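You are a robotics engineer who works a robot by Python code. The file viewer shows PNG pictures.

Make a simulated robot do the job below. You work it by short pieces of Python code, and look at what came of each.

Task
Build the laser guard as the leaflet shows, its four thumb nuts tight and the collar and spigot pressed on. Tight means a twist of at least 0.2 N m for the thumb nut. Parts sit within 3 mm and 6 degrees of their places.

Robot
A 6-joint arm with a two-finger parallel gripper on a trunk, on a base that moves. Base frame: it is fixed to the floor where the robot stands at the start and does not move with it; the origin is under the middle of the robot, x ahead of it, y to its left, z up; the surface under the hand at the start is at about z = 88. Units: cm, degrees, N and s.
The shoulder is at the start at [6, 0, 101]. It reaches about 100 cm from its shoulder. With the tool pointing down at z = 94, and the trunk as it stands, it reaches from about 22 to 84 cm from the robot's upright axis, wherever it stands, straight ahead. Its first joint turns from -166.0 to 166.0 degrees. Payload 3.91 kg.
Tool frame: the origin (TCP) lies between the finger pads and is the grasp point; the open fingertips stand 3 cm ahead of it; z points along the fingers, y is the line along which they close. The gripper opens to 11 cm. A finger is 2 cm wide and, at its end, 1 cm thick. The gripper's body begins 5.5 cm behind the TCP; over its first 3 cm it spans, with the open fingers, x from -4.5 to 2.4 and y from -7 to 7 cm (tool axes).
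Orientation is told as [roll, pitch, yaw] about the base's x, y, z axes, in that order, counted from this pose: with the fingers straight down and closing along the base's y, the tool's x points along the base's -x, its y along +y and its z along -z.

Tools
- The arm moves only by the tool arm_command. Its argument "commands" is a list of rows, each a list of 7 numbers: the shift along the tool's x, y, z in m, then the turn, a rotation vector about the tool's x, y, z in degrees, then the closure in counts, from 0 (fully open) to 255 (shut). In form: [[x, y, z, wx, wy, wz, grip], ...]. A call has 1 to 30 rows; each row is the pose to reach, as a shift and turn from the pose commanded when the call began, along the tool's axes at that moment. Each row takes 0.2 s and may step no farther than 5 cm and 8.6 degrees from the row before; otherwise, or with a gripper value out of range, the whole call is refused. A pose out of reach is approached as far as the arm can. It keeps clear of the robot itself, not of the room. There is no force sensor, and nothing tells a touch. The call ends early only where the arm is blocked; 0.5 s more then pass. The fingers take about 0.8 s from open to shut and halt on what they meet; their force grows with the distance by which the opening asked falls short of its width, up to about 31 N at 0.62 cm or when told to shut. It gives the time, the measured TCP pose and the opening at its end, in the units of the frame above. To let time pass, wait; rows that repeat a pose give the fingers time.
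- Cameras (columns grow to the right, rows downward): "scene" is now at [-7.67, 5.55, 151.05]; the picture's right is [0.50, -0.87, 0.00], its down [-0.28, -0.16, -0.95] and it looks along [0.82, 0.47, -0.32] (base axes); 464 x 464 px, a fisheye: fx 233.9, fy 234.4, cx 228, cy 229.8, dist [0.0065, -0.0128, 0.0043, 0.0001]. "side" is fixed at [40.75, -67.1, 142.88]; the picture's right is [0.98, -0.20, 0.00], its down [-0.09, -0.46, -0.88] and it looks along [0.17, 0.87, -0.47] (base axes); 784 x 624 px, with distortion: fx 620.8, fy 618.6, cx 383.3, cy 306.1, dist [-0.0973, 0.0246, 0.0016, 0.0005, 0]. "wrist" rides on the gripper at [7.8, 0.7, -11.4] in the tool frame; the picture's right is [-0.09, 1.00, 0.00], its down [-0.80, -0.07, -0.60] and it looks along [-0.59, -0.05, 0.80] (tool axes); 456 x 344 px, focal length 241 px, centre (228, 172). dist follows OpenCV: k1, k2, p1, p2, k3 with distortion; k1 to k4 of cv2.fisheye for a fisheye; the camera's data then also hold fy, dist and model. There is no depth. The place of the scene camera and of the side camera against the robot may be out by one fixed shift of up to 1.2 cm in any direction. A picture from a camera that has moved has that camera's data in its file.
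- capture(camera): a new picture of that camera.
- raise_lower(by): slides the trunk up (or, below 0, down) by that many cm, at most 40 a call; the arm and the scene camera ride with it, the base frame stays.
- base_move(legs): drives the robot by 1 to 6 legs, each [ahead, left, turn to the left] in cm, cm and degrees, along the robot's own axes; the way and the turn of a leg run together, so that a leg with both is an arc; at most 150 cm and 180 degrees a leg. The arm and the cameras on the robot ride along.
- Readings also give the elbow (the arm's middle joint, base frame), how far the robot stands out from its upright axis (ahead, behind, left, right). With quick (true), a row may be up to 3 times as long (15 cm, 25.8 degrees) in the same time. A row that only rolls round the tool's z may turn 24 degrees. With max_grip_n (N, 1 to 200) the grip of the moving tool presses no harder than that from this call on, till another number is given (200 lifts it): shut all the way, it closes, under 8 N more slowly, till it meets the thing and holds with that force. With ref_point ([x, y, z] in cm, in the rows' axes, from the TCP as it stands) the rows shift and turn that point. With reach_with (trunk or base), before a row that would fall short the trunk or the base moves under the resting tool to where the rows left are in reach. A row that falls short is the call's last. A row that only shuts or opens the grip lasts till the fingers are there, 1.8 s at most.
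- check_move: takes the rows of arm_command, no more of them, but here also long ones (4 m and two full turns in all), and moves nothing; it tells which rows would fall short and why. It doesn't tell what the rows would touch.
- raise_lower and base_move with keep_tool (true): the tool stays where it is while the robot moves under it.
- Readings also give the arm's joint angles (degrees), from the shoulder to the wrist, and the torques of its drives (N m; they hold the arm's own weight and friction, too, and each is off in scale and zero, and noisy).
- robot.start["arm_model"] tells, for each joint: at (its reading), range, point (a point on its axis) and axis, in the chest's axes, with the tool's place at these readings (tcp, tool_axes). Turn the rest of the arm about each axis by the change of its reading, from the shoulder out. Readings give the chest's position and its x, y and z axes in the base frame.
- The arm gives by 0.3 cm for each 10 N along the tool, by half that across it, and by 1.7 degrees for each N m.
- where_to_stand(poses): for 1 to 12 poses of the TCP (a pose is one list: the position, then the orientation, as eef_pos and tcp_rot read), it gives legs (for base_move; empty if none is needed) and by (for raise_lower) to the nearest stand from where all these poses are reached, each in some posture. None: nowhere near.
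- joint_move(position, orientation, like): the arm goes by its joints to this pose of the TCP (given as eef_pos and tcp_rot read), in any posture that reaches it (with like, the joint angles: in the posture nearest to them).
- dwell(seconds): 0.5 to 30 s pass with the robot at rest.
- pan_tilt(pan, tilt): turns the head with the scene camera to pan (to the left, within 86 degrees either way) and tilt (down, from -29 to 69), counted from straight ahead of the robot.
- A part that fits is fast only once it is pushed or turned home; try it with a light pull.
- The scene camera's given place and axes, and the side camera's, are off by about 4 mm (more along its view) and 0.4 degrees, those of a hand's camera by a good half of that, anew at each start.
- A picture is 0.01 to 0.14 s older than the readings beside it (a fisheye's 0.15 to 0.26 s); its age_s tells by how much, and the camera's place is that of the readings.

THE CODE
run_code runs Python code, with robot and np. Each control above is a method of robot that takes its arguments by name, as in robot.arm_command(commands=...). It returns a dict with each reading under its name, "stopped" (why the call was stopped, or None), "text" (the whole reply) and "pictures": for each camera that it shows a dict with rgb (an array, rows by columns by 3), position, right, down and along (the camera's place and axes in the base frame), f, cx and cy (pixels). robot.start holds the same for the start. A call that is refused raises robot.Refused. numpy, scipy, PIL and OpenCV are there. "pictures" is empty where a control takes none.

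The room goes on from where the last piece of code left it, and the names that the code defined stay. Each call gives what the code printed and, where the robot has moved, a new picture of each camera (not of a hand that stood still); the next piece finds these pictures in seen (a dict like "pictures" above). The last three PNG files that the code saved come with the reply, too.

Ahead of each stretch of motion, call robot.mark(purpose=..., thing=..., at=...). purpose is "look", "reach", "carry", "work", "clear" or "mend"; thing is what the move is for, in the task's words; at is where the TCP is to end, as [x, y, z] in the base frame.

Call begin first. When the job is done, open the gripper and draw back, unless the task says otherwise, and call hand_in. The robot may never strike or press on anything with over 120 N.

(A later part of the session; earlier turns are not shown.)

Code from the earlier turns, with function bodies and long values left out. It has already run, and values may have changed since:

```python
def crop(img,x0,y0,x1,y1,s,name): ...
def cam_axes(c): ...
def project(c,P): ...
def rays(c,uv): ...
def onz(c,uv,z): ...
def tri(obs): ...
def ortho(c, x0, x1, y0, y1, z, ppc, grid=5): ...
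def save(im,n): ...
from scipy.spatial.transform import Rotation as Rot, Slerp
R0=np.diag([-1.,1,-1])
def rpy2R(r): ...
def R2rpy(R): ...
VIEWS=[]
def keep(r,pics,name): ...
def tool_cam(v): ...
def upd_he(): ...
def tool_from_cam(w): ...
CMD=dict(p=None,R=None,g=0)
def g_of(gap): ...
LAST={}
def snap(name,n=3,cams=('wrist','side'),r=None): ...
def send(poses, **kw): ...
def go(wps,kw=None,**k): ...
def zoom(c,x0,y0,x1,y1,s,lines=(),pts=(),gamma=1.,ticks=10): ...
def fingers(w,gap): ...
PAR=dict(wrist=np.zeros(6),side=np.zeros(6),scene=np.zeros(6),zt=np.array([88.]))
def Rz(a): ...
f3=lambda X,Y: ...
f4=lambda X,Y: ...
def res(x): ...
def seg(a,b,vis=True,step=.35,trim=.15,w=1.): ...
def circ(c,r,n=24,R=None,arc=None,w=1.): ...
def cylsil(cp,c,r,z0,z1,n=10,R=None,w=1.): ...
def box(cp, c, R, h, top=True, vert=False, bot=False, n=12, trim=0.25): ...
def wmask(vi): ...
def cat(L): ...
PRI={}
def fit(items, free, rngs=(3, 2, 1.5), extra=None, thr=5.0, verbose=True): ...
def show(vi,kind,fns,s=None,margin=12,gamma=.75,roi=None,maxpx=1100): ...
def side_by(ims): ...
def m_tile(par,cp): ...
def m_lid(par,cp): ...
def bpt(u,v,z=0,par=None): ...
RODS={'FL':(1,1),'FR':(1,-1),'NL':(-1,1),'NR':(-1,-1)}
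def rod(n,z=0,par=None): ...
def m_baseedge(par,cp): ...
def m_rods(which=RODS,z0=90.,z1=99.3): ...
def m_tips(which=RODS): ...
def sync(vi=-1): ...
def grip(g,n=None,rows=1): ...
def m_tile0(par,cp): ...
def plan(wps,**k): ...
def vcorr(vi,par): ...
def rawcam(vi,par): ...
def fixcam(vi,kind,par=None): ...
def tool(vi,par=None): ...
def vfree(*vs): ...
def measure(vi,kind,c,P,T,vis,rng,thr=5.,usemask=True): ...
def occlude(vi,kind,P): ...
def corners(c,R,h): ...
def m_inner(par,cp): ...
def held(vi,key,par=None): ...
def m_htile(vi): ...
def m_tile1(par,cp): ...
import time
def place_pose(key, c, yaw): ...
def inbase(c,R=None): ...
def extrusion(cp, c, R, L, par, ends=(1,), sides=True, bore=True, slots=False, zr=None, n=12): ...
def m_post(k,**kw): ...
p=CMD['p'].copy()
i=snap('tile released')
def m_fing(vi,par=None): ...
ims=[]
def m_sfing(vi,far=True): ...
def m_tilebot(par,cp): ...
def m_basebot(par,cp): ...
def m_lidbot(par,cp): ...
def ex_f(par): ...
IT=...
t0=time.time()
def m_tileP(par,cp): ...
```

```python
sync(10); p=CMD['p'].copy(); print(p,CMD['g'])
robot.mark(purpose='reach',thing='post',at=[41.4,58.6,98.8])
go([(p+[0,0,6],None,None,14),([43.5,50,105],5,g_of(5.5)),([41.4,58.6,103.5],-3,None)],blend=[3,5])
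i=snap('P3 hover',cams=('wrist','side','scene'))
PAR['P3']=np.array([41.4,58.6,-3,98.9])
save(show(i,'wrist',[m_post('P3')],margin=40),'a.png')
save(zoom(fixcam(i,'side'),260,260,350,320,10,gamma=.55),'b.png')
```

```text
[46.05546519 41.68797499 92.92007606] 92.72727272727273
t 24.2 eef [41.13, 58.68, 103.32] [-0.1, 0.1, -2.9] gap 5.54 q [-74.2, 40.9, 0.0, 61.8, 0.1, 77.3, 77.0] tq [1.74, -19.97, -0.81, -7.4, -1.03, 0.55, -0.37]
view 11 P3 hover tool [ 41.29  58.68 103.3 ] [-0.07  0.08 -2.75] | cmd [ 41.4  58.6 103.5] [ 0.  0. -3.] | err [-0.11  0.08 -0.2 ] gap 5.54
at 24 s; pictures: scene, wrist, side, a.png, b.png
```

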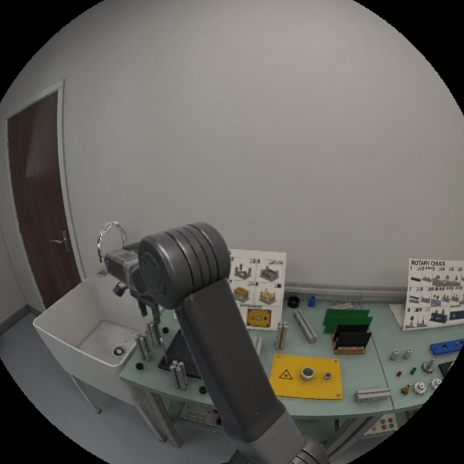

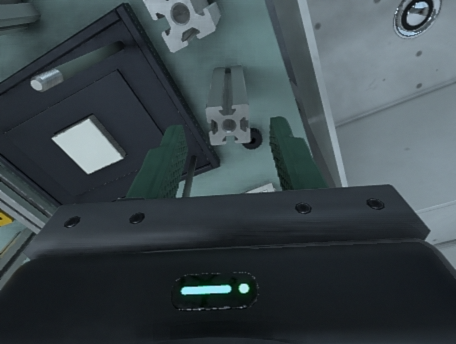

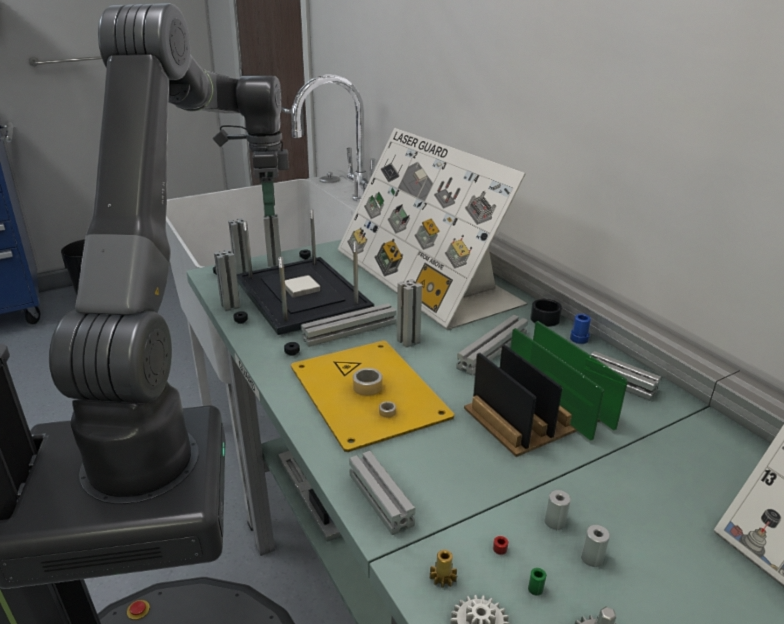

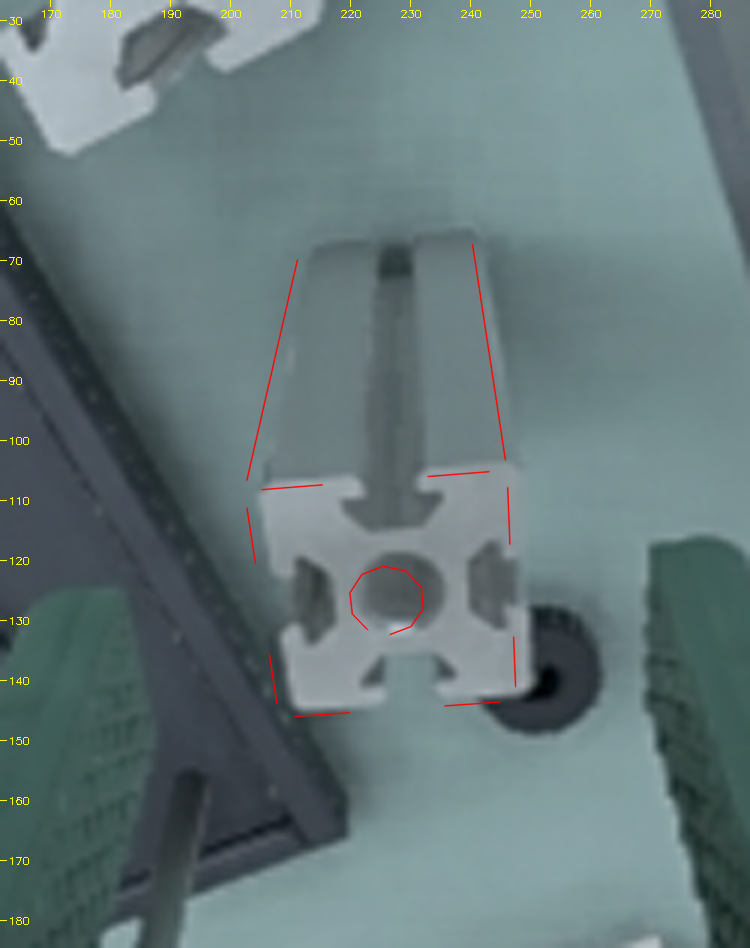

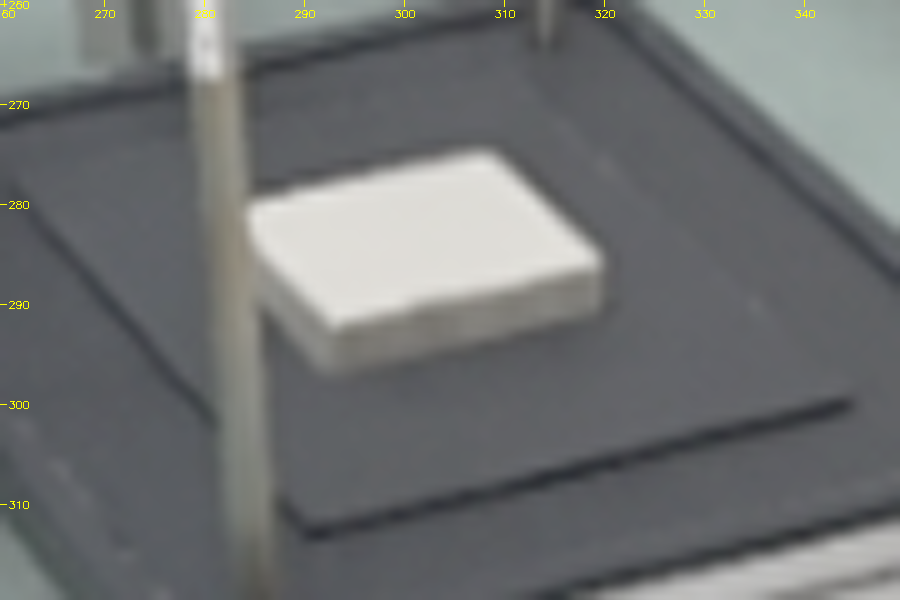

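```python
c=fixcam(11,'wrist'); q=onz(c,[[228.2,125.3],[180,13.5],[173,52.5],[215.5,30]],98.9); print(q)
PAR['P3'][:2]=q[0,:2]; d=q[3]-q[2]
PAR['P2']=np.array([q[1,0],q[1,1],np.degrees(np.arctan2(d[1],d[0]))-90,98.9]); print(PAR['P2'])
PAR['ext'][2]=.55; PRI['ext'][0][2]=.55
def m_pbot(k):
    def f(par,cp):
        x,y,a,z=par[k]; L=par['ext'][3]; return extrusion(cp,[x,y,z-L/2],Rz(a),L,par,ends=(-1,),sides=False,bore=False)
    return f
fit([(11,'wrist',m_baseedge),(11,'wrist',m_inner),(11,'wrist',m_rods(['NL'])),(11,'wrist',m_tileP)],vfree(11),rngs=(2,1.5))
fit([(11,'wrist',m_post('P3',sides=False)),(11,'wrist',m_post('P2',sides=False)),(11,'wrist',m_pbot('P3')),(7,'wrist',m_post('P3')),(2,'side',m_post('P3',bore=False))],dict(P3=None,P2=None,ext=[0,2,3]))
save(show(11,'wrist',[m_post('P3'),m_post('P2'),m_pbot('P3'),m_rods(['NL']),m_tips(['NL'])],margin=10),'a.png')
```

```text
[[41.31685962 58.77511611 98.9       ]
 [34.31188702 57.04597899 98.9       ]
 [36.16281576 56.13529039 98.9       ]
 [35.3524994  58.85354529 98.9       ]]
[34.31188702 57.04597899 16.59940741 98.9       ]
v11 [-0.056 -0.027 -0.003 -0.045 -0.074  0.025] sd [0.02  0.027 0.029 0.049 0.048 0.042]
11w:25/0.06 11w:96/0.31 11w:14/0.14 11w:48/0.15
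P3 [41.279 58.745 -2.591 98.918] sd [0.008 0.011 0.31  0.021]
P2 [34.289 57.017 16.582 99.08 ] sd [0.01  0.019 0.385 0.097]
ext [ 1.484  0.4    0.531 10.923] sd [0.006 0.006 0.083]
11w:31/0.20 11w:24/0.07 11w:6/0.10 7w:14/0.23 2s:43/0.25
at 24 s; pictures: a.png
```

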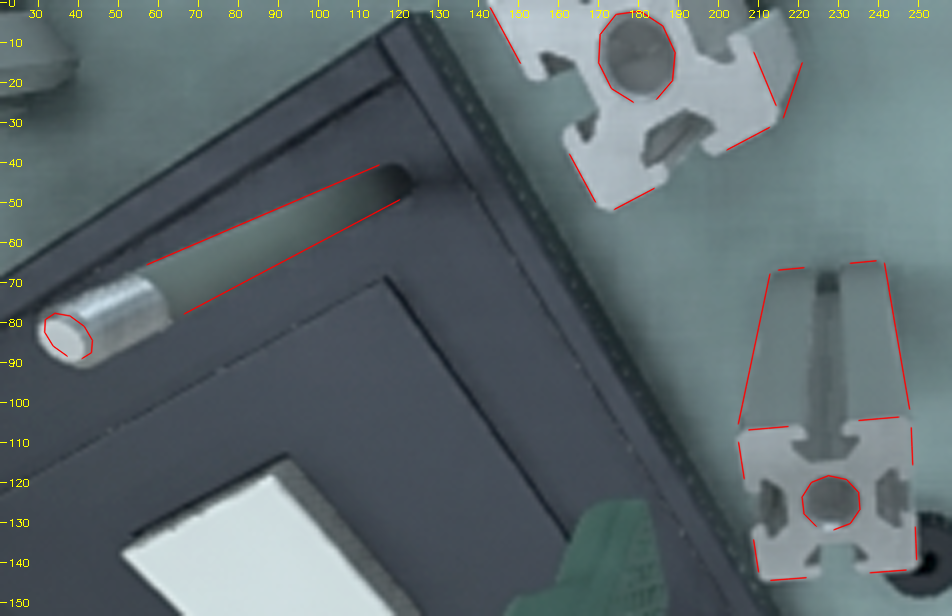

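```python
sync(11); P=PAR['P3'].copy()
go([([P[0],P[1],102.3],P[2],None),([P[0],P[1],99.0],P[2],None)],v=9,blend=.5)
i=snap('P3 around',n=2)
fit([(i,'wrist',m_post('P3',sides=False))],dict(P3=[0,1,2]))
print('post in the tool',(np.array([*PAR['P3'][:2],PAR['P3'][3]])-tool(i)[0])@tool(i)[1])
assert np.linalg.norm(PAR['P3'][:2]-P[:2])<.25
grip(255)
i=snap('P3 gripped')
PAR['h_post']=np.array([0,0,0.05,0,0,0.]); PRI['h_post']=(PAR['h_post'].copy(),np.array([.5,.05,.4,.4,1.5,.5]))
def m_hpost(vi,ends=(1,-1),sides=True,bore=True):
    def f(par,cp):
        c,R=held(vi,'h_post',par); L=par['ext'][3]; return extrusion(cp,c-R[:,2]*L/2,R,L,par,ends=ends,sides=sides,bore=bore)
    return f
fit([(i,'wrist',m_hpost(i))],dict(h_post=None))
save(show(i,'wrist',[m_hpost(i)],margin=30),'a.png')
```

```text
t 25.2 eef [41.39, 58.84, 99.18] [0.2, -0.3, -2.8] gap 5.54 q [-74.1, 43.2, 0.0, 65.0, -0.2, 71.5, 77.1] tq [1.42, -20.36, -0.72, -6.57, -1.04, 0.52, -0.24]
view 12 P3 around tool [41.53 58.8  99.16] [ 0.14 -0.25 -2.87] | cmd [41.28 58.75 99.  ] [ 0.    0.   -2.59] | err [0.25 0.05 0.16] gap 5.54
P3 [41.355 58.766 -2.226 98.918] sd [0.01  0.008 0.51 ]
12w:27/0.28
post in the tool [ 0.17711083 -0.04062181  0.24035554]
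t 26.2 eef [41.4, 58.8, 99.13] [0.1, -0.3, -2.8] gap 2.98 q [-74.1, 43.2, 0.0, 65.0, -0.2, 71.5, 77.0] tq [2.32, -21.57, -0.6, -6.85, -1.08, 0.64, -0.32]
view 13 P3 gripped tool [41.54 58.76 99.11] [ 0.05 -0.24 -2.86] | cmd [41.28 58.75 99.  ] [ 0.    0.   -2.59] | err [0.26 0.02 0.11] gap 2.98
h_post [ 0.049 -0.035  0.09  -0.123  1.421  0.039] sd [0.044 0.02  0.086 0.18  0.176 0.423]
13w:28/0.18
at 26 s; pictures: scene, wrist, side, a.png
```

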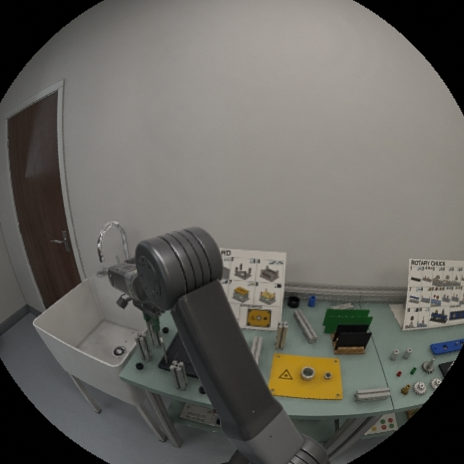

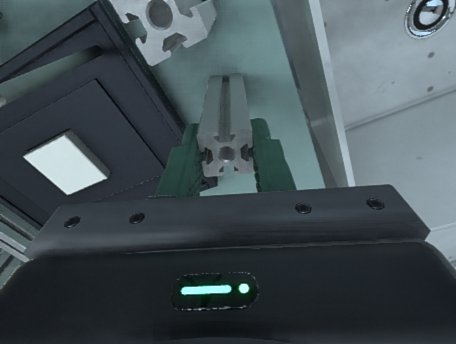

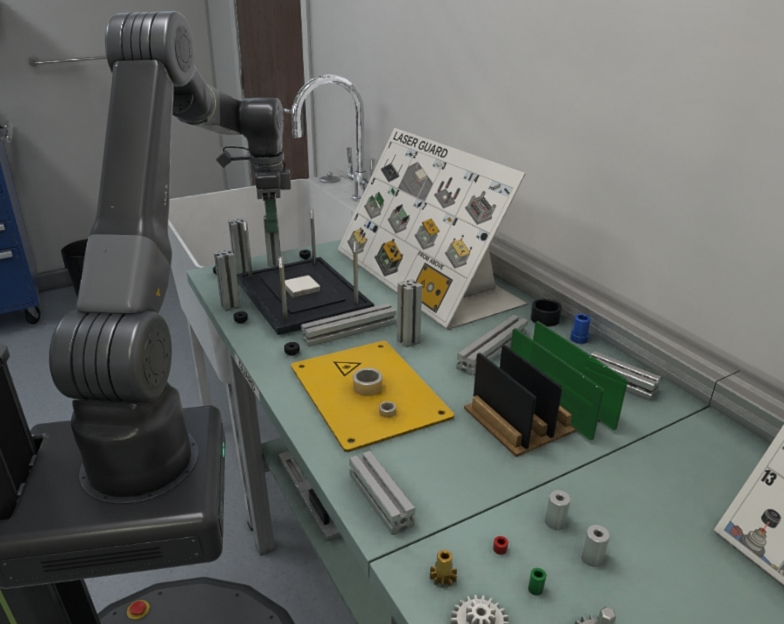

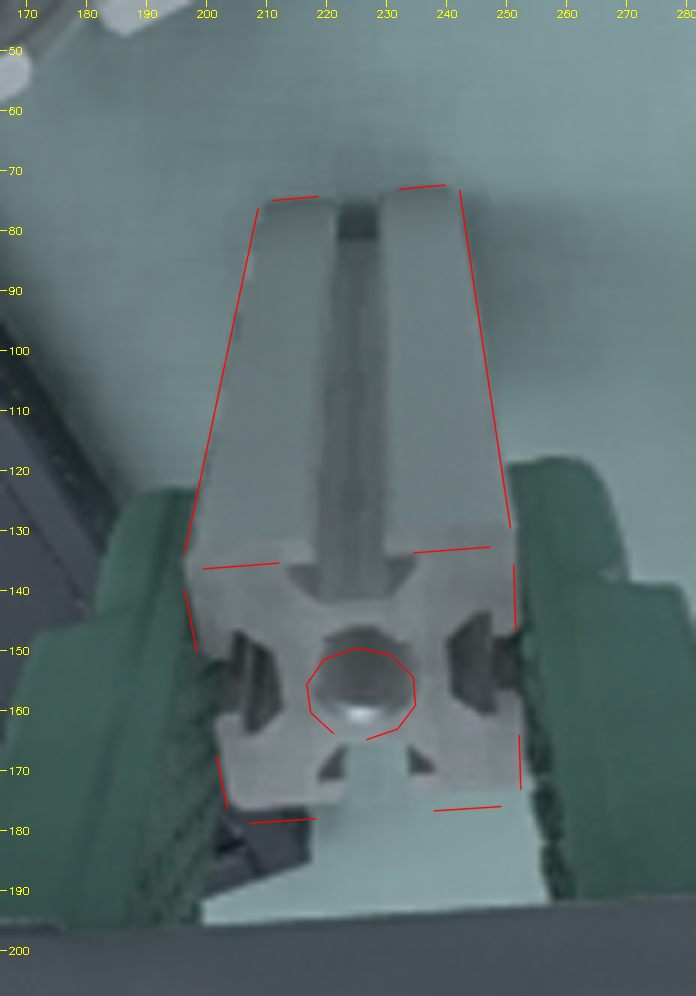

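```python
def init_held(key,vi,c,yaw):
    p,R=tool(vi); PAR[key]=np.r_[(np.array(c)-p)@R,Rot.from_matrix(R.T@Rz(yaw)@R0).as_rotvec(degrees=True)]
P=PAR['P3']; init_held('h_post',13,[P[0],P[1],P[3]],P[2]); print(PAR['h_post'])
PRI['h_post']=(PAR['h_post']*[1,0,1,0,1,0],np.array([.5,.05,.2,.3,.6,.4]))
fit([(13,'wrist',m_hpost(13))],dict(h_post=None),thr=2.5,rngs=(2,1.5,1.5))
save(show(13,'wrist',[m_hpost(13)],margin=30),'a.png')
```

```text
[ 0.18685521 -0.00481228  0.19094228  0.04671052  0.23977721 -0.63467172]
h_post [ 0.193 -0.009  0.197  0.045  0.451 -0.154] sd [0.036 0.011 0.053 0.124 0.16  0.327]
13w:43/0.18
at 26 s; pictures: a.png
```

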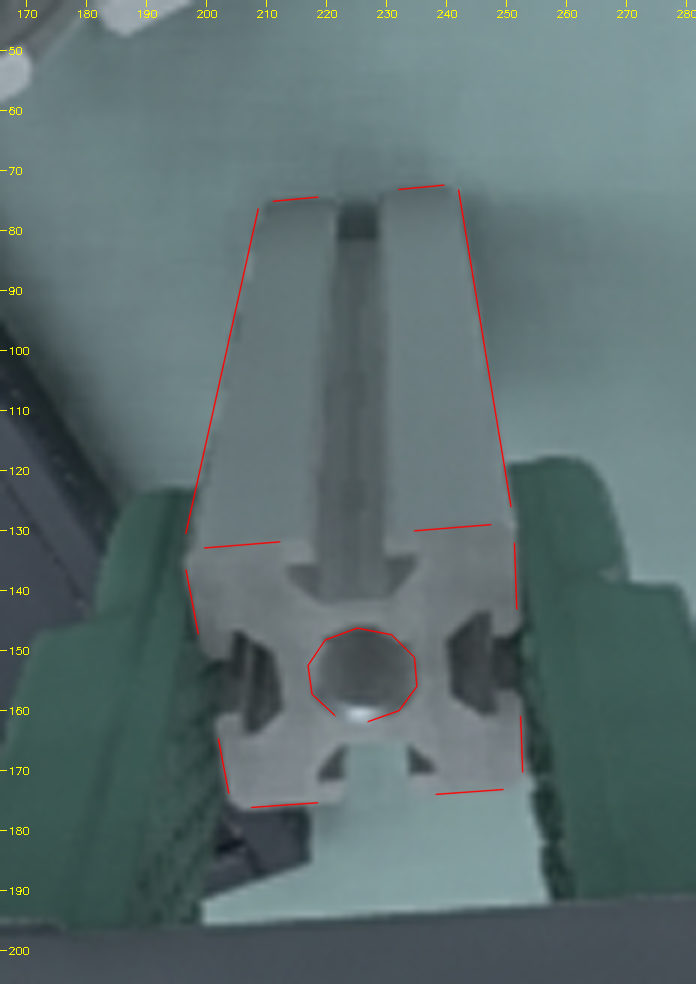

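```python
def post_to_hover(rn,via=(),yaw=None):
    b=PAR['base']; L=PAR['ext'][3]; yaw=b[2] if yaw is None else yaw
    tp,rp=place_pose('h_post',rod(rn,b[9]+.6+L),yaw); p=CMD['p'].copy()
    robot.mark(purpose='carry',thing='post',at=list(rod(rn,100.4).round(1)))
    d=tp-p; d[2]=0; d/=np.linalg.norm(d)
    wps=[(p+[0,0,4],None,None,14)]+list(via)+[(tp-d*3+[0,0,1.6],rp,None),(tp+[0,0,1.3],rp,None,10),(tp,rp,None,3)]
    go(wps,blend=[2]+[4]*len(via)+[2.5,.6])
def check_post(rn,name,fitv=True):
    i=snap(name)
    fit([(i,'wrist',m_hpost(i))],dict(h_post=None),thr=2.5,rngs=(2,1.5))
    c_,R_=held(i,'h_post'); L=PAR['ext'][3]; cs=corners(c_-R_[:,2]*L/2,R_,[1.5,1.5,L/2]); occlude(i,'wrist',cs)
    for n in PLACED: occlude(i,'wrist',corners(rod(n,89.4+L/2),Rz(PAR['base'][2]),[1.5,1.5,L/2]))
    occlude(i,'wrist',corners([*PAR['tileP'][:2],90.2],Rz(17.3),[2.8,2.8,.6]))
    its=[(i,'wrist',m_baseedge),(i,'wrist',m_inner),(i,'wrist',m_rods([n for n in RODS if n not in PLACED]))]
    occ=VIEWS[i]['occ'].pop()
    its.append((i,'wrist',m_tileP))
    fit(its,vfree(i),rngs=(2.5,1.5))
    c_,R_=held(i,'h_post'); bot=c_-R_[:,2]*L
    e=inbase(bot,R_); r_=inbase(rod(rn,PAR['base'][9])); print('bottom - rod tip (u,v,z)',(e[0]-r_).round(3),'angles',e[1])
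    save(show(i,'wrist',[m_hpost(i),m_baseedge,m_inner,m_rods(),m_tileP],gamma=.6,roi=(0,0,456,210),s=3),'a.png')
    u=project(fixcam(i,'side'),rod(rn,102))[0]
    save(side_by([show(i,'side',[m_hpost(i),m_rods([rn]),m_tips([rn])],roi=(u[0]-25,u[1]-45,u[0]+25,u[1]+35),s=10),zoom(fixcam(i,'side'),u[0]-25,u[1]-45,u[0]+25,u[1]+35,10,gamma=.75)]),'b.png')
    return i
PLACED=[]
CMD['p'],CMD['R']=(tool(13)[0]+CMD['p'])/2,CMD['R']
post_to_hover('FL',via=[([43.5,57.3,111],8,None)])
i=check_post('FL','P3 over rod')
```

```text
t 28.5 eef [49.66, 53.35, 113.31] [0.3, -0.5, 16.9] gap 2.98 q [-64.6, 35.9, 0.0, 53.9, -0.2, 89.6, 47.8] tq [1.86, -20.28, -0.53, -9.1, -1.19, 0.63, -0.24]
view 14 P3 over rod tool [ 49.72  53.37 113.37] [ 0.3  -0.53 16.79] | cmd [ 49.76  53.34 113.33] [ 0.05 -0.45 17.08] | err [-0.03  0.03  0.04] gap 2.98
h_post [0.184 0.016 0.186 0.085 0.769 0.082] sd [0.036 0.012 0.053 0.118 0.161 0.331]
14w:42/0.19
v14 [ 0.017 -0.058 -0.085 -0.031  0.047  0.048] sd [0.035 0.034 0.029 0.053 0.055 0.045]
14w:38/0.08 14w:78/0.11 14w:29/0.10 14w:25/0.09
bottom - rod tip (u,v,z) [-0.08   0.044  0.559] angles [ 0.2   0.29 -0.48]
at 28 s; pictures: scene, wrist, side, a.png, b.png
```

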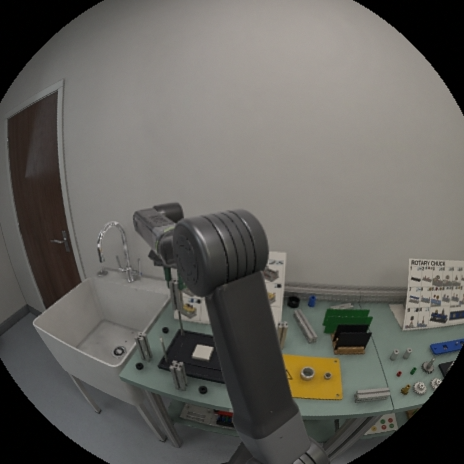

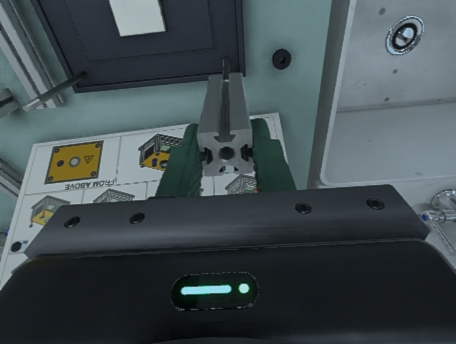

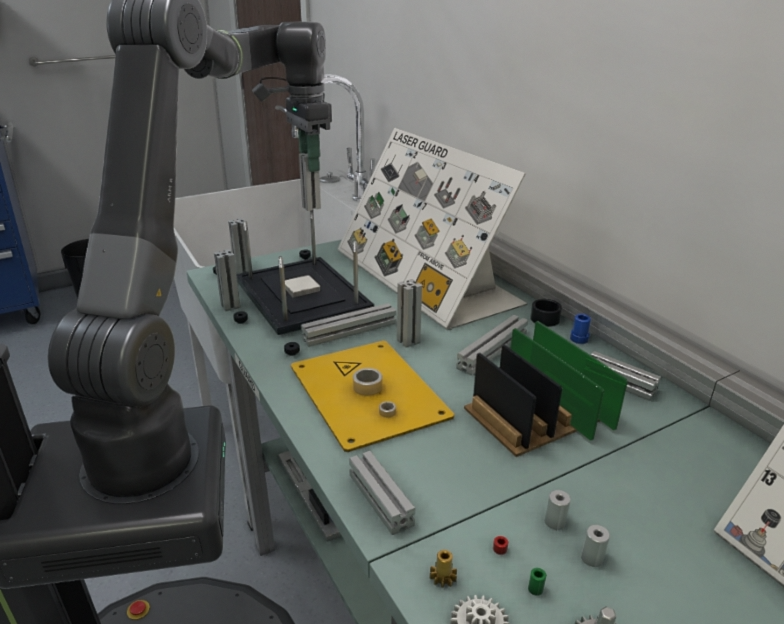

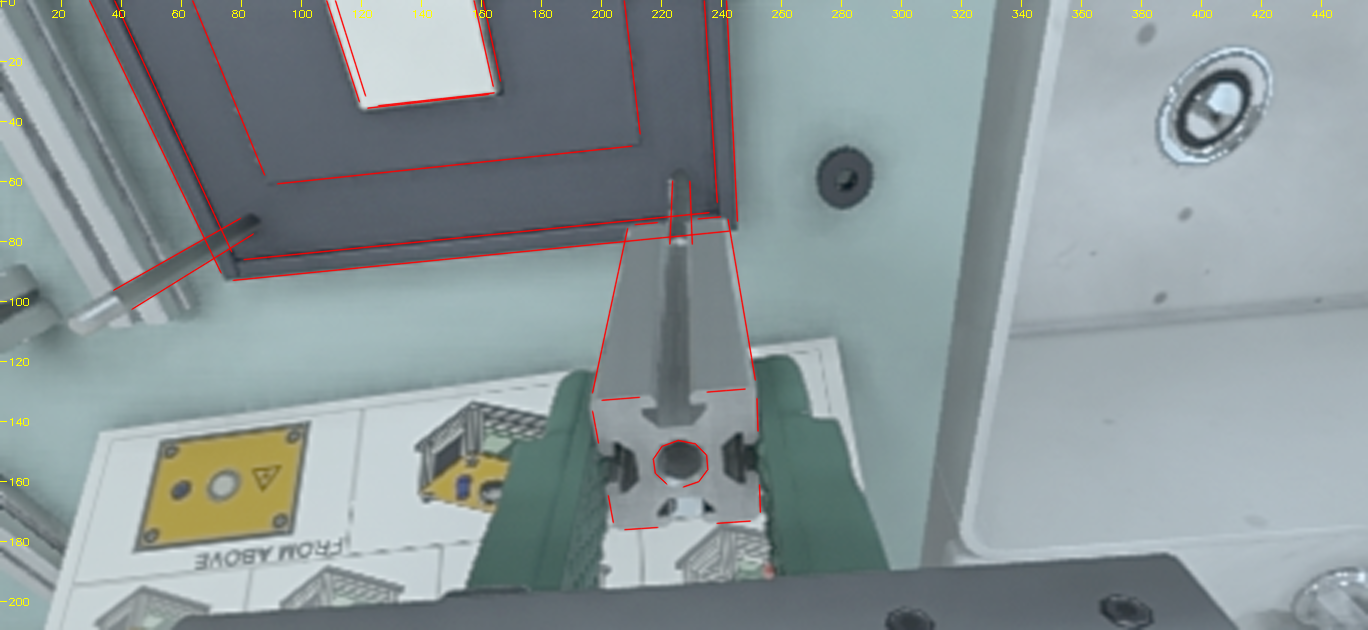

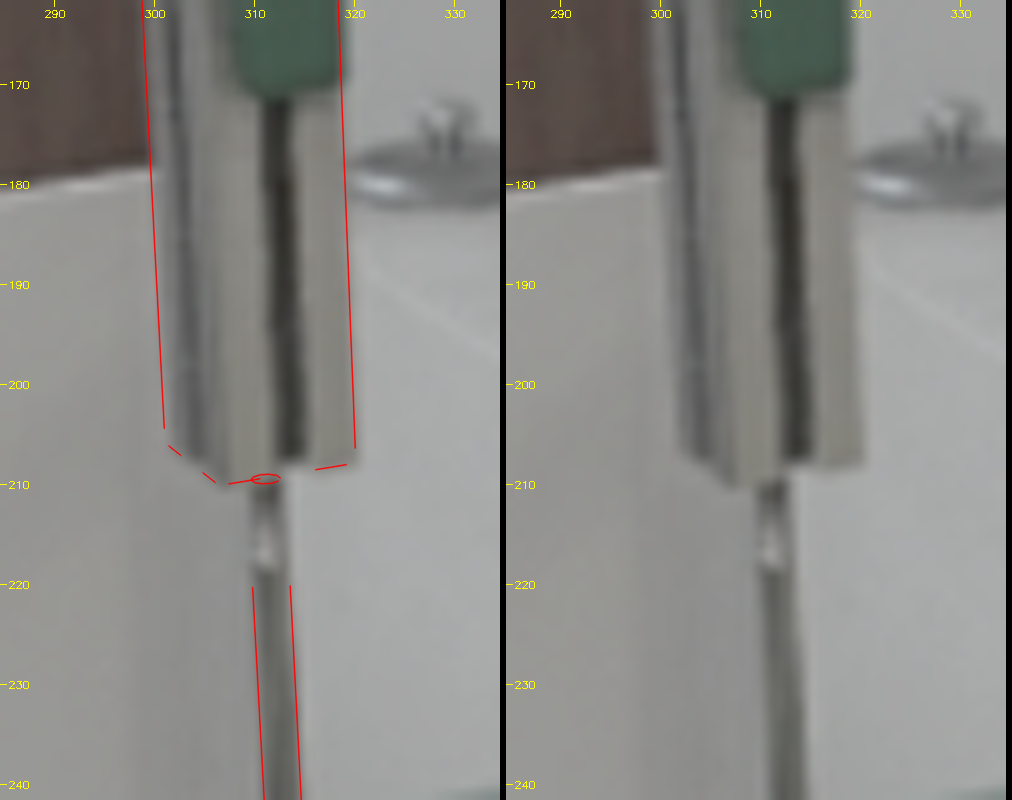

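```python
class Blocked(Exception): pass
def send(poses,**kw):
    while poses:
        part,poses=poses[:30],poses[30:]
        rows=[]
        for p,R,g in part:
            d=CMD['R'].T@(p-CMD['p'])/100; w=Rot.from_matrix(CMD['R'].T@R).as_rotvec(degrees=True)
            rows.append([float(x) for x in (*d,*w,g)])
        r=robot.arm_command(commands=rows,**kw); LAST['r']=r
        CMD['p'],CMD['R'],CMD['g']=np.array(part[-1][0]),part[-1][1],part[-1][2]
        if r['stopped']:
            CMD['p'],CMD['R']=np.array(r['eef_pos'],float),rpy2R(r['tcp_rot'])
            print('STOPPED',r['stopped'],r['eef_pos'],r['tcp_rot'],r['finger_gap'],r['joint torques']); raise Blocked(r['stopped'])
    print('t',r['time'],'eef',r['eef_pos'],r['tcp_rot'],'gap',r['finger_gap'],'q',r['joint angles'],'tq',r['joint torques'])
    return r
ZF=89.37
def insert_post(rn,i,du=0,dv=0):
    sync(i); b=PAR['base']; L=PAR['ext'][3]; s=RODS[rn]
    off=Rz(b[2])@[du-.02*s[0],dv-.02*s[1],0]
    tp,rp=place_pose('h_post',rod(rn,b[9]+.35+L)+off,b[2]); end,_=place_pose('h_post',rod(rn,ZF+L-.1)+off,b[2])
    go([(tp,rp,None,2),(tp-[0,0,1.2],rp,None,2.5),(end+[0,0,1.],rp,None,9),(end,rp,None,2)],blend=[.1,.3,.3])
insert_post('FL',14,du=-.05)
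i=check_post('FL','P3 down')
print('bottom z',held(i,'h_post')[0][2]-PAR['ext'][3])
u=project(fixcam(i,'side'),rod('FL',95))[0]
save(side_by([show(i,'side',[m_hpost(i),m_inner],roi=(u[0]-25,u[1]-45,u[0]+25,u[1]+40),s=10,gamma=.6),zoom(fixcam(i,'wrist'),180,50,270,135,10,gamma=.6)]),'b.png')
```

```text
t 31.0 eef [49.75, 53.22, 100.79] [0.1, -1.1, 17.2] gap 2.97 q [-64.7, 40.5, 0.0, 67.1, -0.8, 71.5, 47.8] tq [2.49, -17.8, -0.59, -4.77, -0.76, 1.21, -0.27]
view 15 P3 down tool [ 49.72  53.23 100.74] [ 0.15 -0.98 17.21] | cmd [ 49.69  53.28 100.38] [ 0.08 -0.77 17.32] | err [ 0.03 -0.04  0.36] gap 2.97
h_post [ 0.242  0.01   0.143  0.013  0.391 -0.054] sd [0.028 0.01  0.045 0.105 0.122 0.312]
15w:43/0.09
v15 [-0.002 -0.053  0.038 -0.066 -0.017  0.103] sd [0.026 0.024 0.022 0.057 0.062 0.048]
15w:28/0.08 15w:55/0.09 15w:6/0.47 15w:27/0.10
bottom - rod tip (u,v,z) [ -0.016  -0.113 -11.905] angles [ 0.07 -0.58  0.13]
bottom z 89.70747967066514
at 31 s; pictures: scene, wrist, side, a.png, b.png
```

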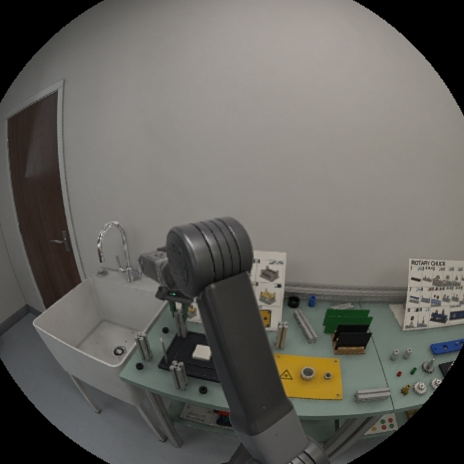

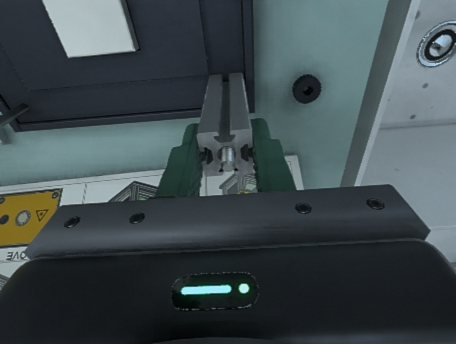

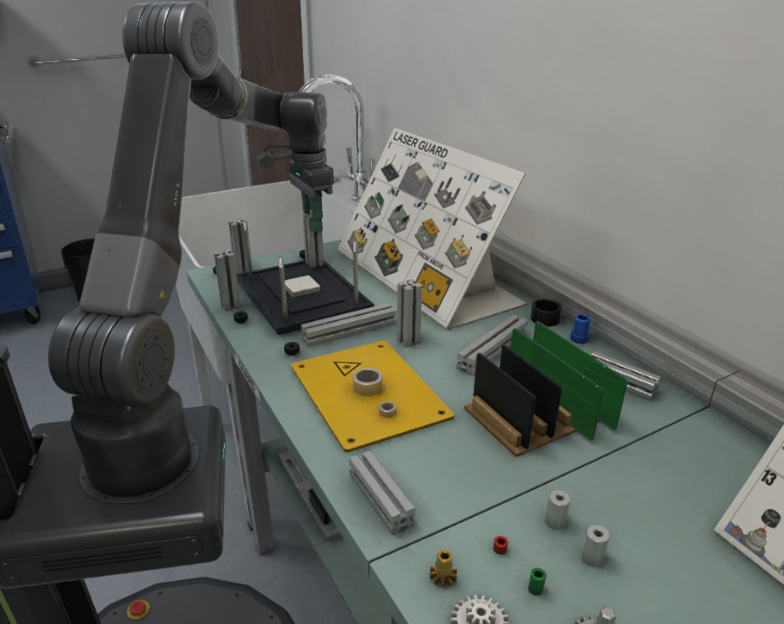

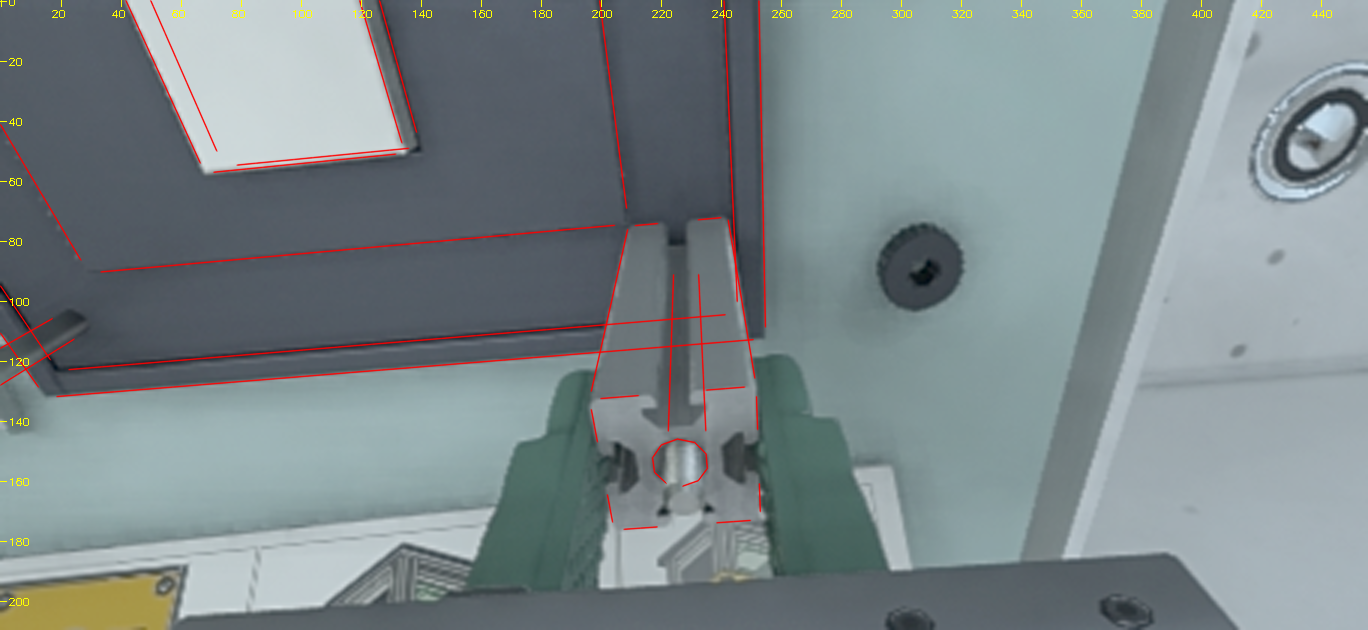

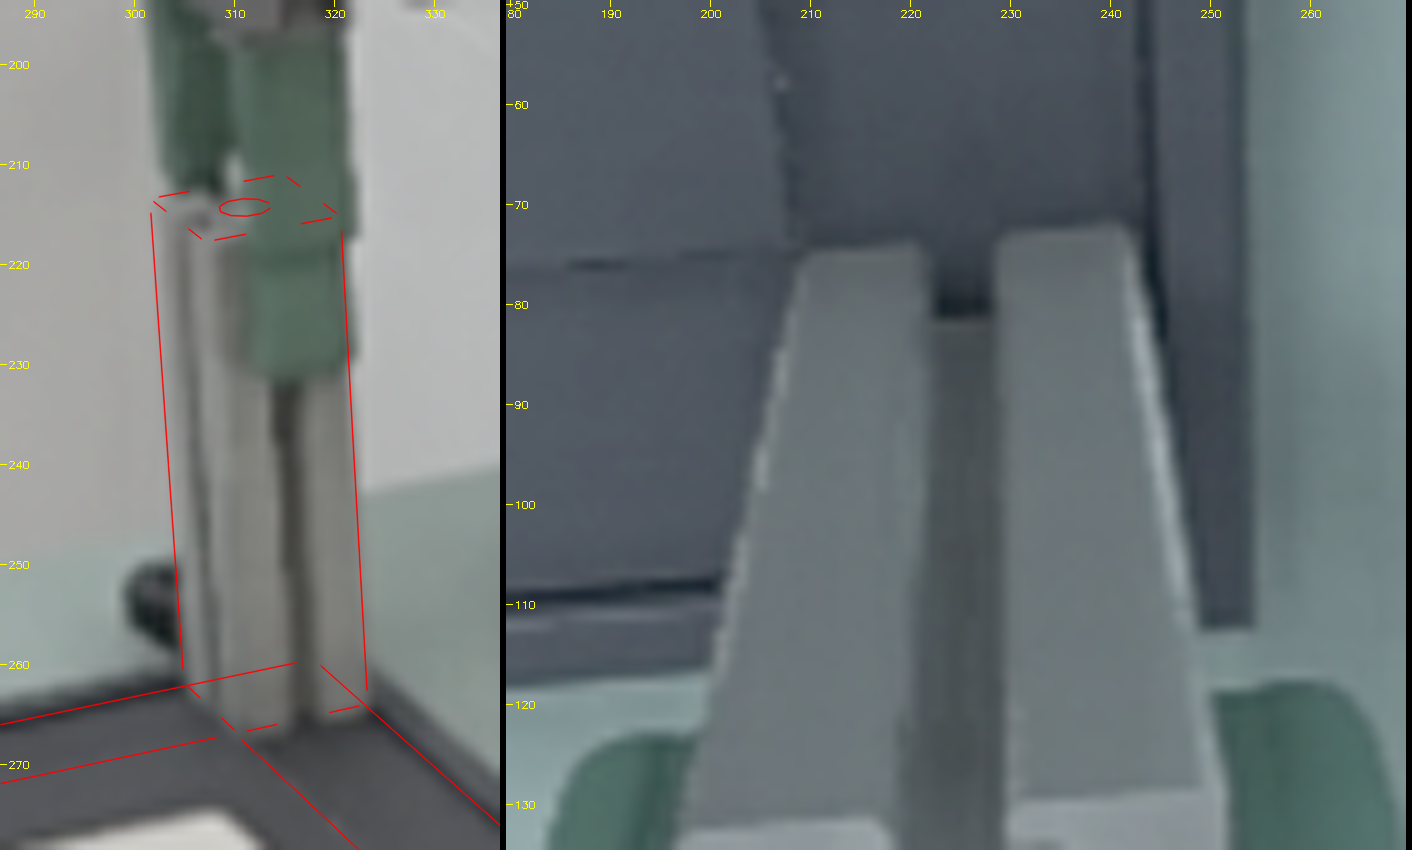

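```python
PAR['ext'][3]=11.0
p=CMD['p'].copy(); rp=R2rpy(CMD['R']); d=Rz(17.2)@[-.1,.06,0]
rp2=rp+[0,.3,0]
go([(p+[0,0,.42]+d*.5,rp2,None),(p+[0,0,.4]+d,rp2,None),(p+d,rp2,None)],v=1.5,blend=.05)
i=check_post('FL','P3 down2')
print('top z',held(i,'h_post')[0][2])
u=project(fixcam(i,'side'),rod('FL',95))[0]
save(side_by([show(i,'side',[m_hpost(i),m_inner],roi=(u[0]-25,u[1]-45,u[0]+25,u[1]+40),s=10,gamma=.6),zoom(fixcam(i,'wrist'),180,50,270,135,10,gamma=.6)]),'b.png')
```

```text
t 32.0 eef [49.65, 53.2, 100.62] [0.0, -0.6, 17.2] gap 2.97 q [-64.7, 40.8, 0.0, 66.8, -0.5, 72.0, 47.7] tq [0.44, -18.87, -0.95, -5.92, -0.26, 1.01, -0.39]
view 16 P3 down2 tool [ 49.72  53.17 100.63] [-0.1  -0.66 17.27] | cmd [ 49.58  53.31 100.38] [ 0.08 -0.47 17.32] | err [ 0.14 -0.14  0.25] gap 2.97
h_post [ 0.241  0.005  0.136  0.013  0.278 -0.013] sd [0.028 0.01  0.045 0.102 0.122 0.315]
16w:44/0.08
v16 [-0.029  0.027  0.024  0.013  0.044  0.066] sd [0.026 0.025 0.021 0.058 0.062 0.046]
16w:29/0.10 16w:56/0.17 16w:8/0.61 16w:27/0.08
bottom - rod tip (u,v,z) [ -0.098  -0.111 -12.105] angles [-0.09 -0.35  0.11]
top z 100.50802186021998
at 32 s; pictures: scene, wrist, side, a.png, b.png
```

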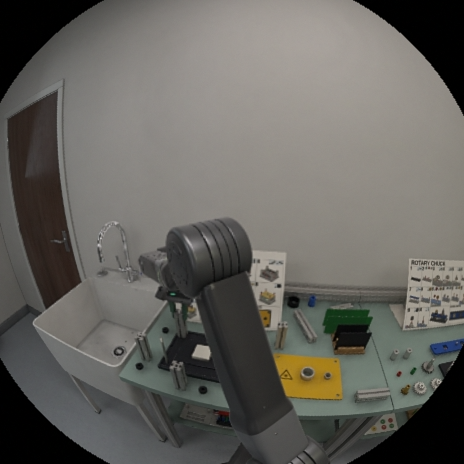

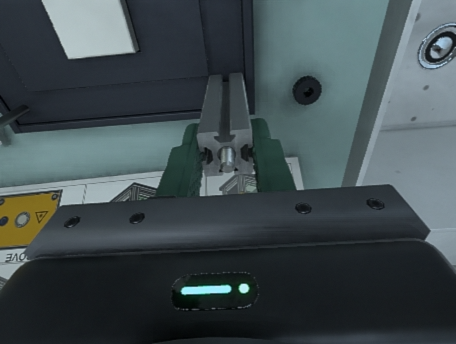

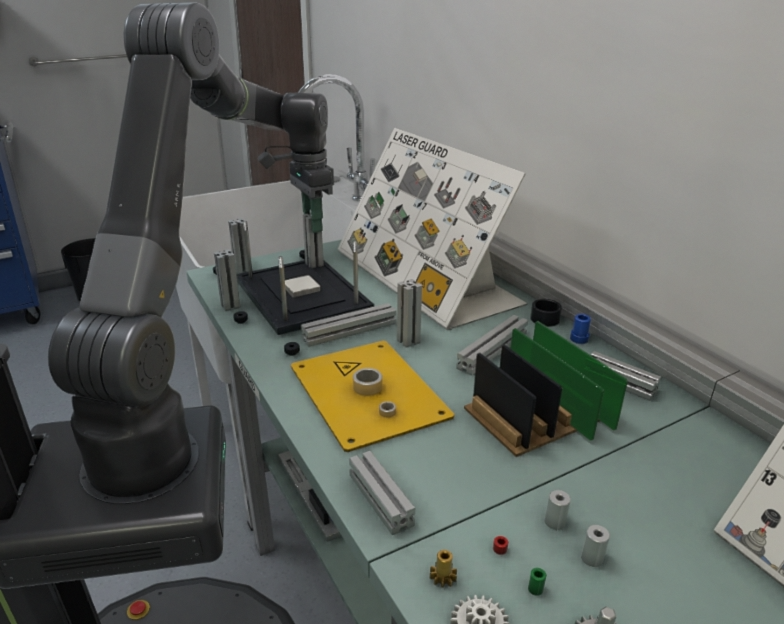

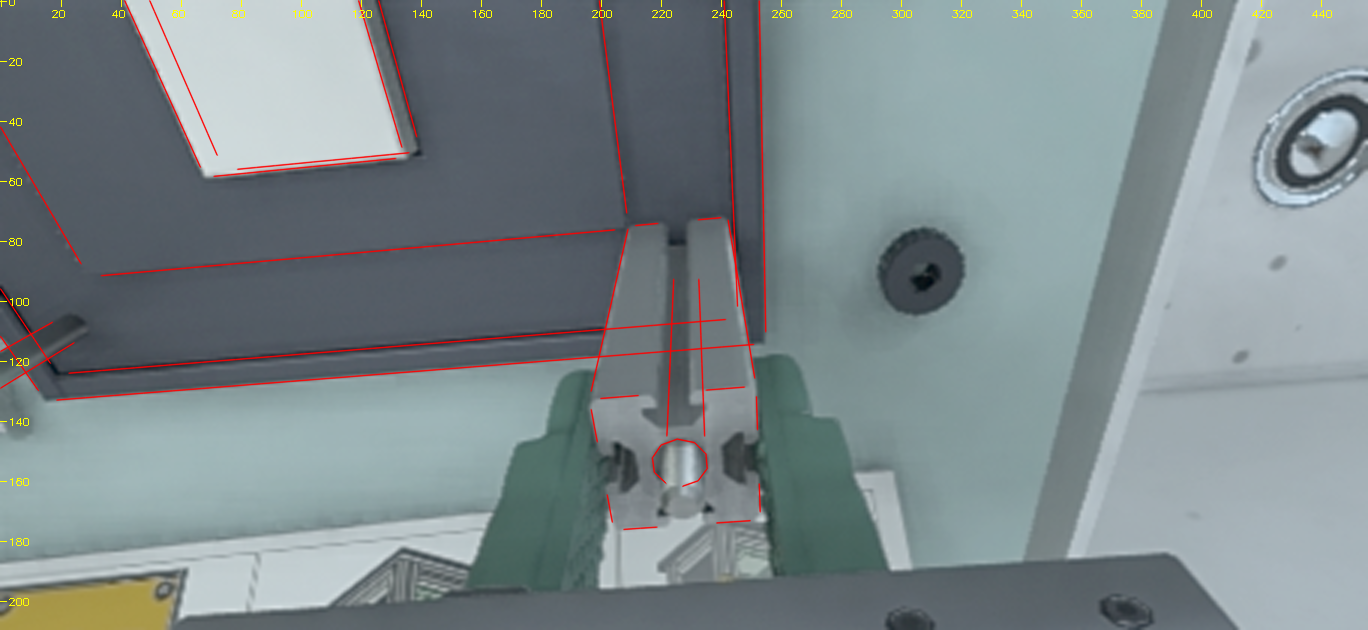

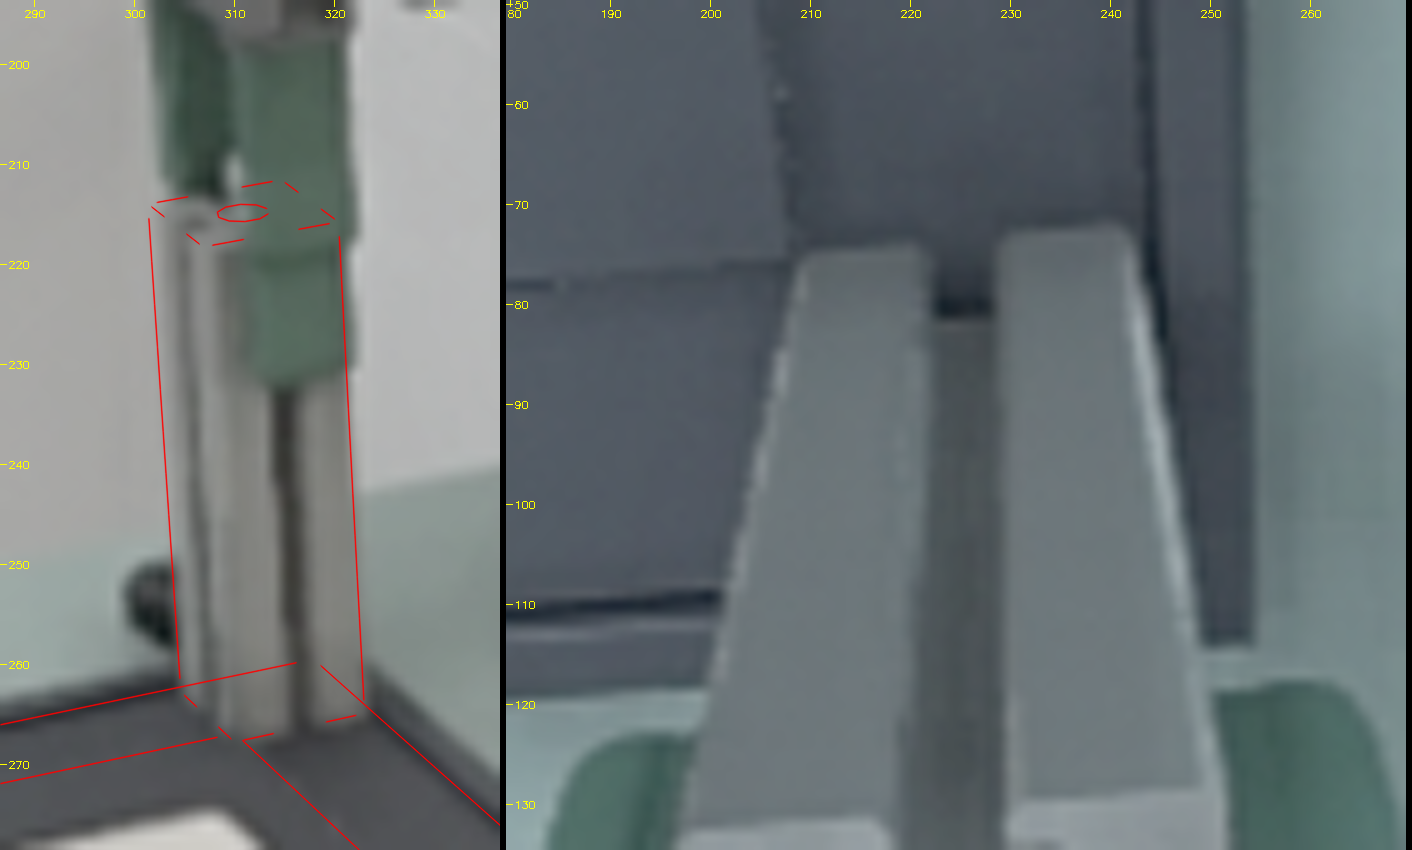

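```python
def railR(a): return Rz(a)@np.array([[0,0,1],[0,1,0],[-1,0,0.]])   # extrusion z along the yaw direction
def rail_edges(cp,c,R,L,par,trim=.3):
    # R: x along the rail, z up. Top face edges, both slot lips on top, ends of the top face
    h,sl=par['ext'][:2]; c=np.array(c); q=(cp-c)@R; out=[]
    for s in(-1,1):
        out.append(seg(c+R@[-L/2,s*(h-.03),h-.03],c+R@[L/2,s*(h-.03),h-.03],s*q[1]<h,step=14,trim=trim))
        out.append(seg(c+R@[-L/2,s*sl,h],c+R@[L/2,s*sl,h],s*q[1]>sl,step=10,trim=trim,w=.7))
        for t in(-1,1): out.append(seg(c+R@[s*L/2,t*(sl+.1),h],c+R@[s*L/2,t*(h-.15),h],step=4,trim=.1))
    return out
def m_rail(k):
    def f(par,cp):
        x,y,a,z,L=par[k]; return rail_edges(cp,[x,y,z-par['ext'][0]],Rz(a),L,par)
    return f
c=fixcam(0,'wrist'); q=onz(c,[[5,50],[21,40.5]],91.0); q2=onz(fixcam(2,'wrist'),[f3(860,212),f3(920,182)],91.0); print(q,q2)
e0,e1=q.mean(0),q2.mean(0); d=e1-e0
PAR['L1']=np.array([*((e0+e1)/2)[:2],np.degrees(np.arctan2(d[1],d[0])),91.0,np.linalg.norm(d)]); print(PAR['L1'])
fit([(0,'wrist',m_rail('L1')),(2,'wrist',m_rail('L1')),(7,'wrist',m_rail('L1')),(2,'side',m_rail('L1'))],dict(L1=None),rngs=(2,1.5))
q=onz(fixcam(3,'wrist'),[f3(300,291),f3(193,222)],91.0); q2=onz(fixcam(2,'side'),[[349.5,456.5],[369.5,451.5]],91.0); print(q,q2)
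e0,e1=q.mean(0),q2.mean(0); d=e1-e0
PAR['S1']=np.array([*((e0+e1)/2)[:2],np.degrees(np.arctan2(d[1],d[0])),91.0,np.linalg.norm(d)]); print(PAR['S1'])
fit([(3,'wrist',m_rail('S1')),(5,'wrist',m_rail('S1')),(2,'side',m_rail('S1'))],dict(S1=None),rngs=(2,1.5))
save(side_by([show(0,'wrist',[m_rail('L1')],s=6),show(7,'wrist',[m_rail('L1')],s=4)]),'a.png')
save(side_by([show(2,'side',[m_rail('S1')],s=7),show(3,'wrist',[m_rail('S1')],s=6)]),'b.png')
```

```text
[[45.4862952  22.79745913 91.        ]
 [44.60633151 25.58429571 91.        ]] [[61.51104168 27.33260993 91.        ]
 [60.86611485 29.94206729 91.        ]]
[53.11744581 26.41410801 15.40046403 91.         16.74346838]
L1 [53.111 26.304 16.441 90.858 16.93 ] sd [0.01  0.011 0.102 0.014 0.019]
0w:31/0.19 2w:19/0.17 7w:40/0.13 2s:38/0.20
[[ 53.62918279 -18.89258282  91.        ]
 [ 50.96383221 -19.76863879  91.        ]] [[47.74564782 -9.41802058 91.        ]
 [50.3356431  -8.98556189 91.        ]]
[ 50.66857648 -14.26620102 107.81976069  91.          10.6392492 ]
S1 [ 50.671 -14.206 107.237  90.83   11.009] sd [0.009 0.013 0.138 0.015 0.035]
3w:23/0.17 5w:19/0.04 2s:40/0.20
at 32 s; pictures: a.png, b.png
```

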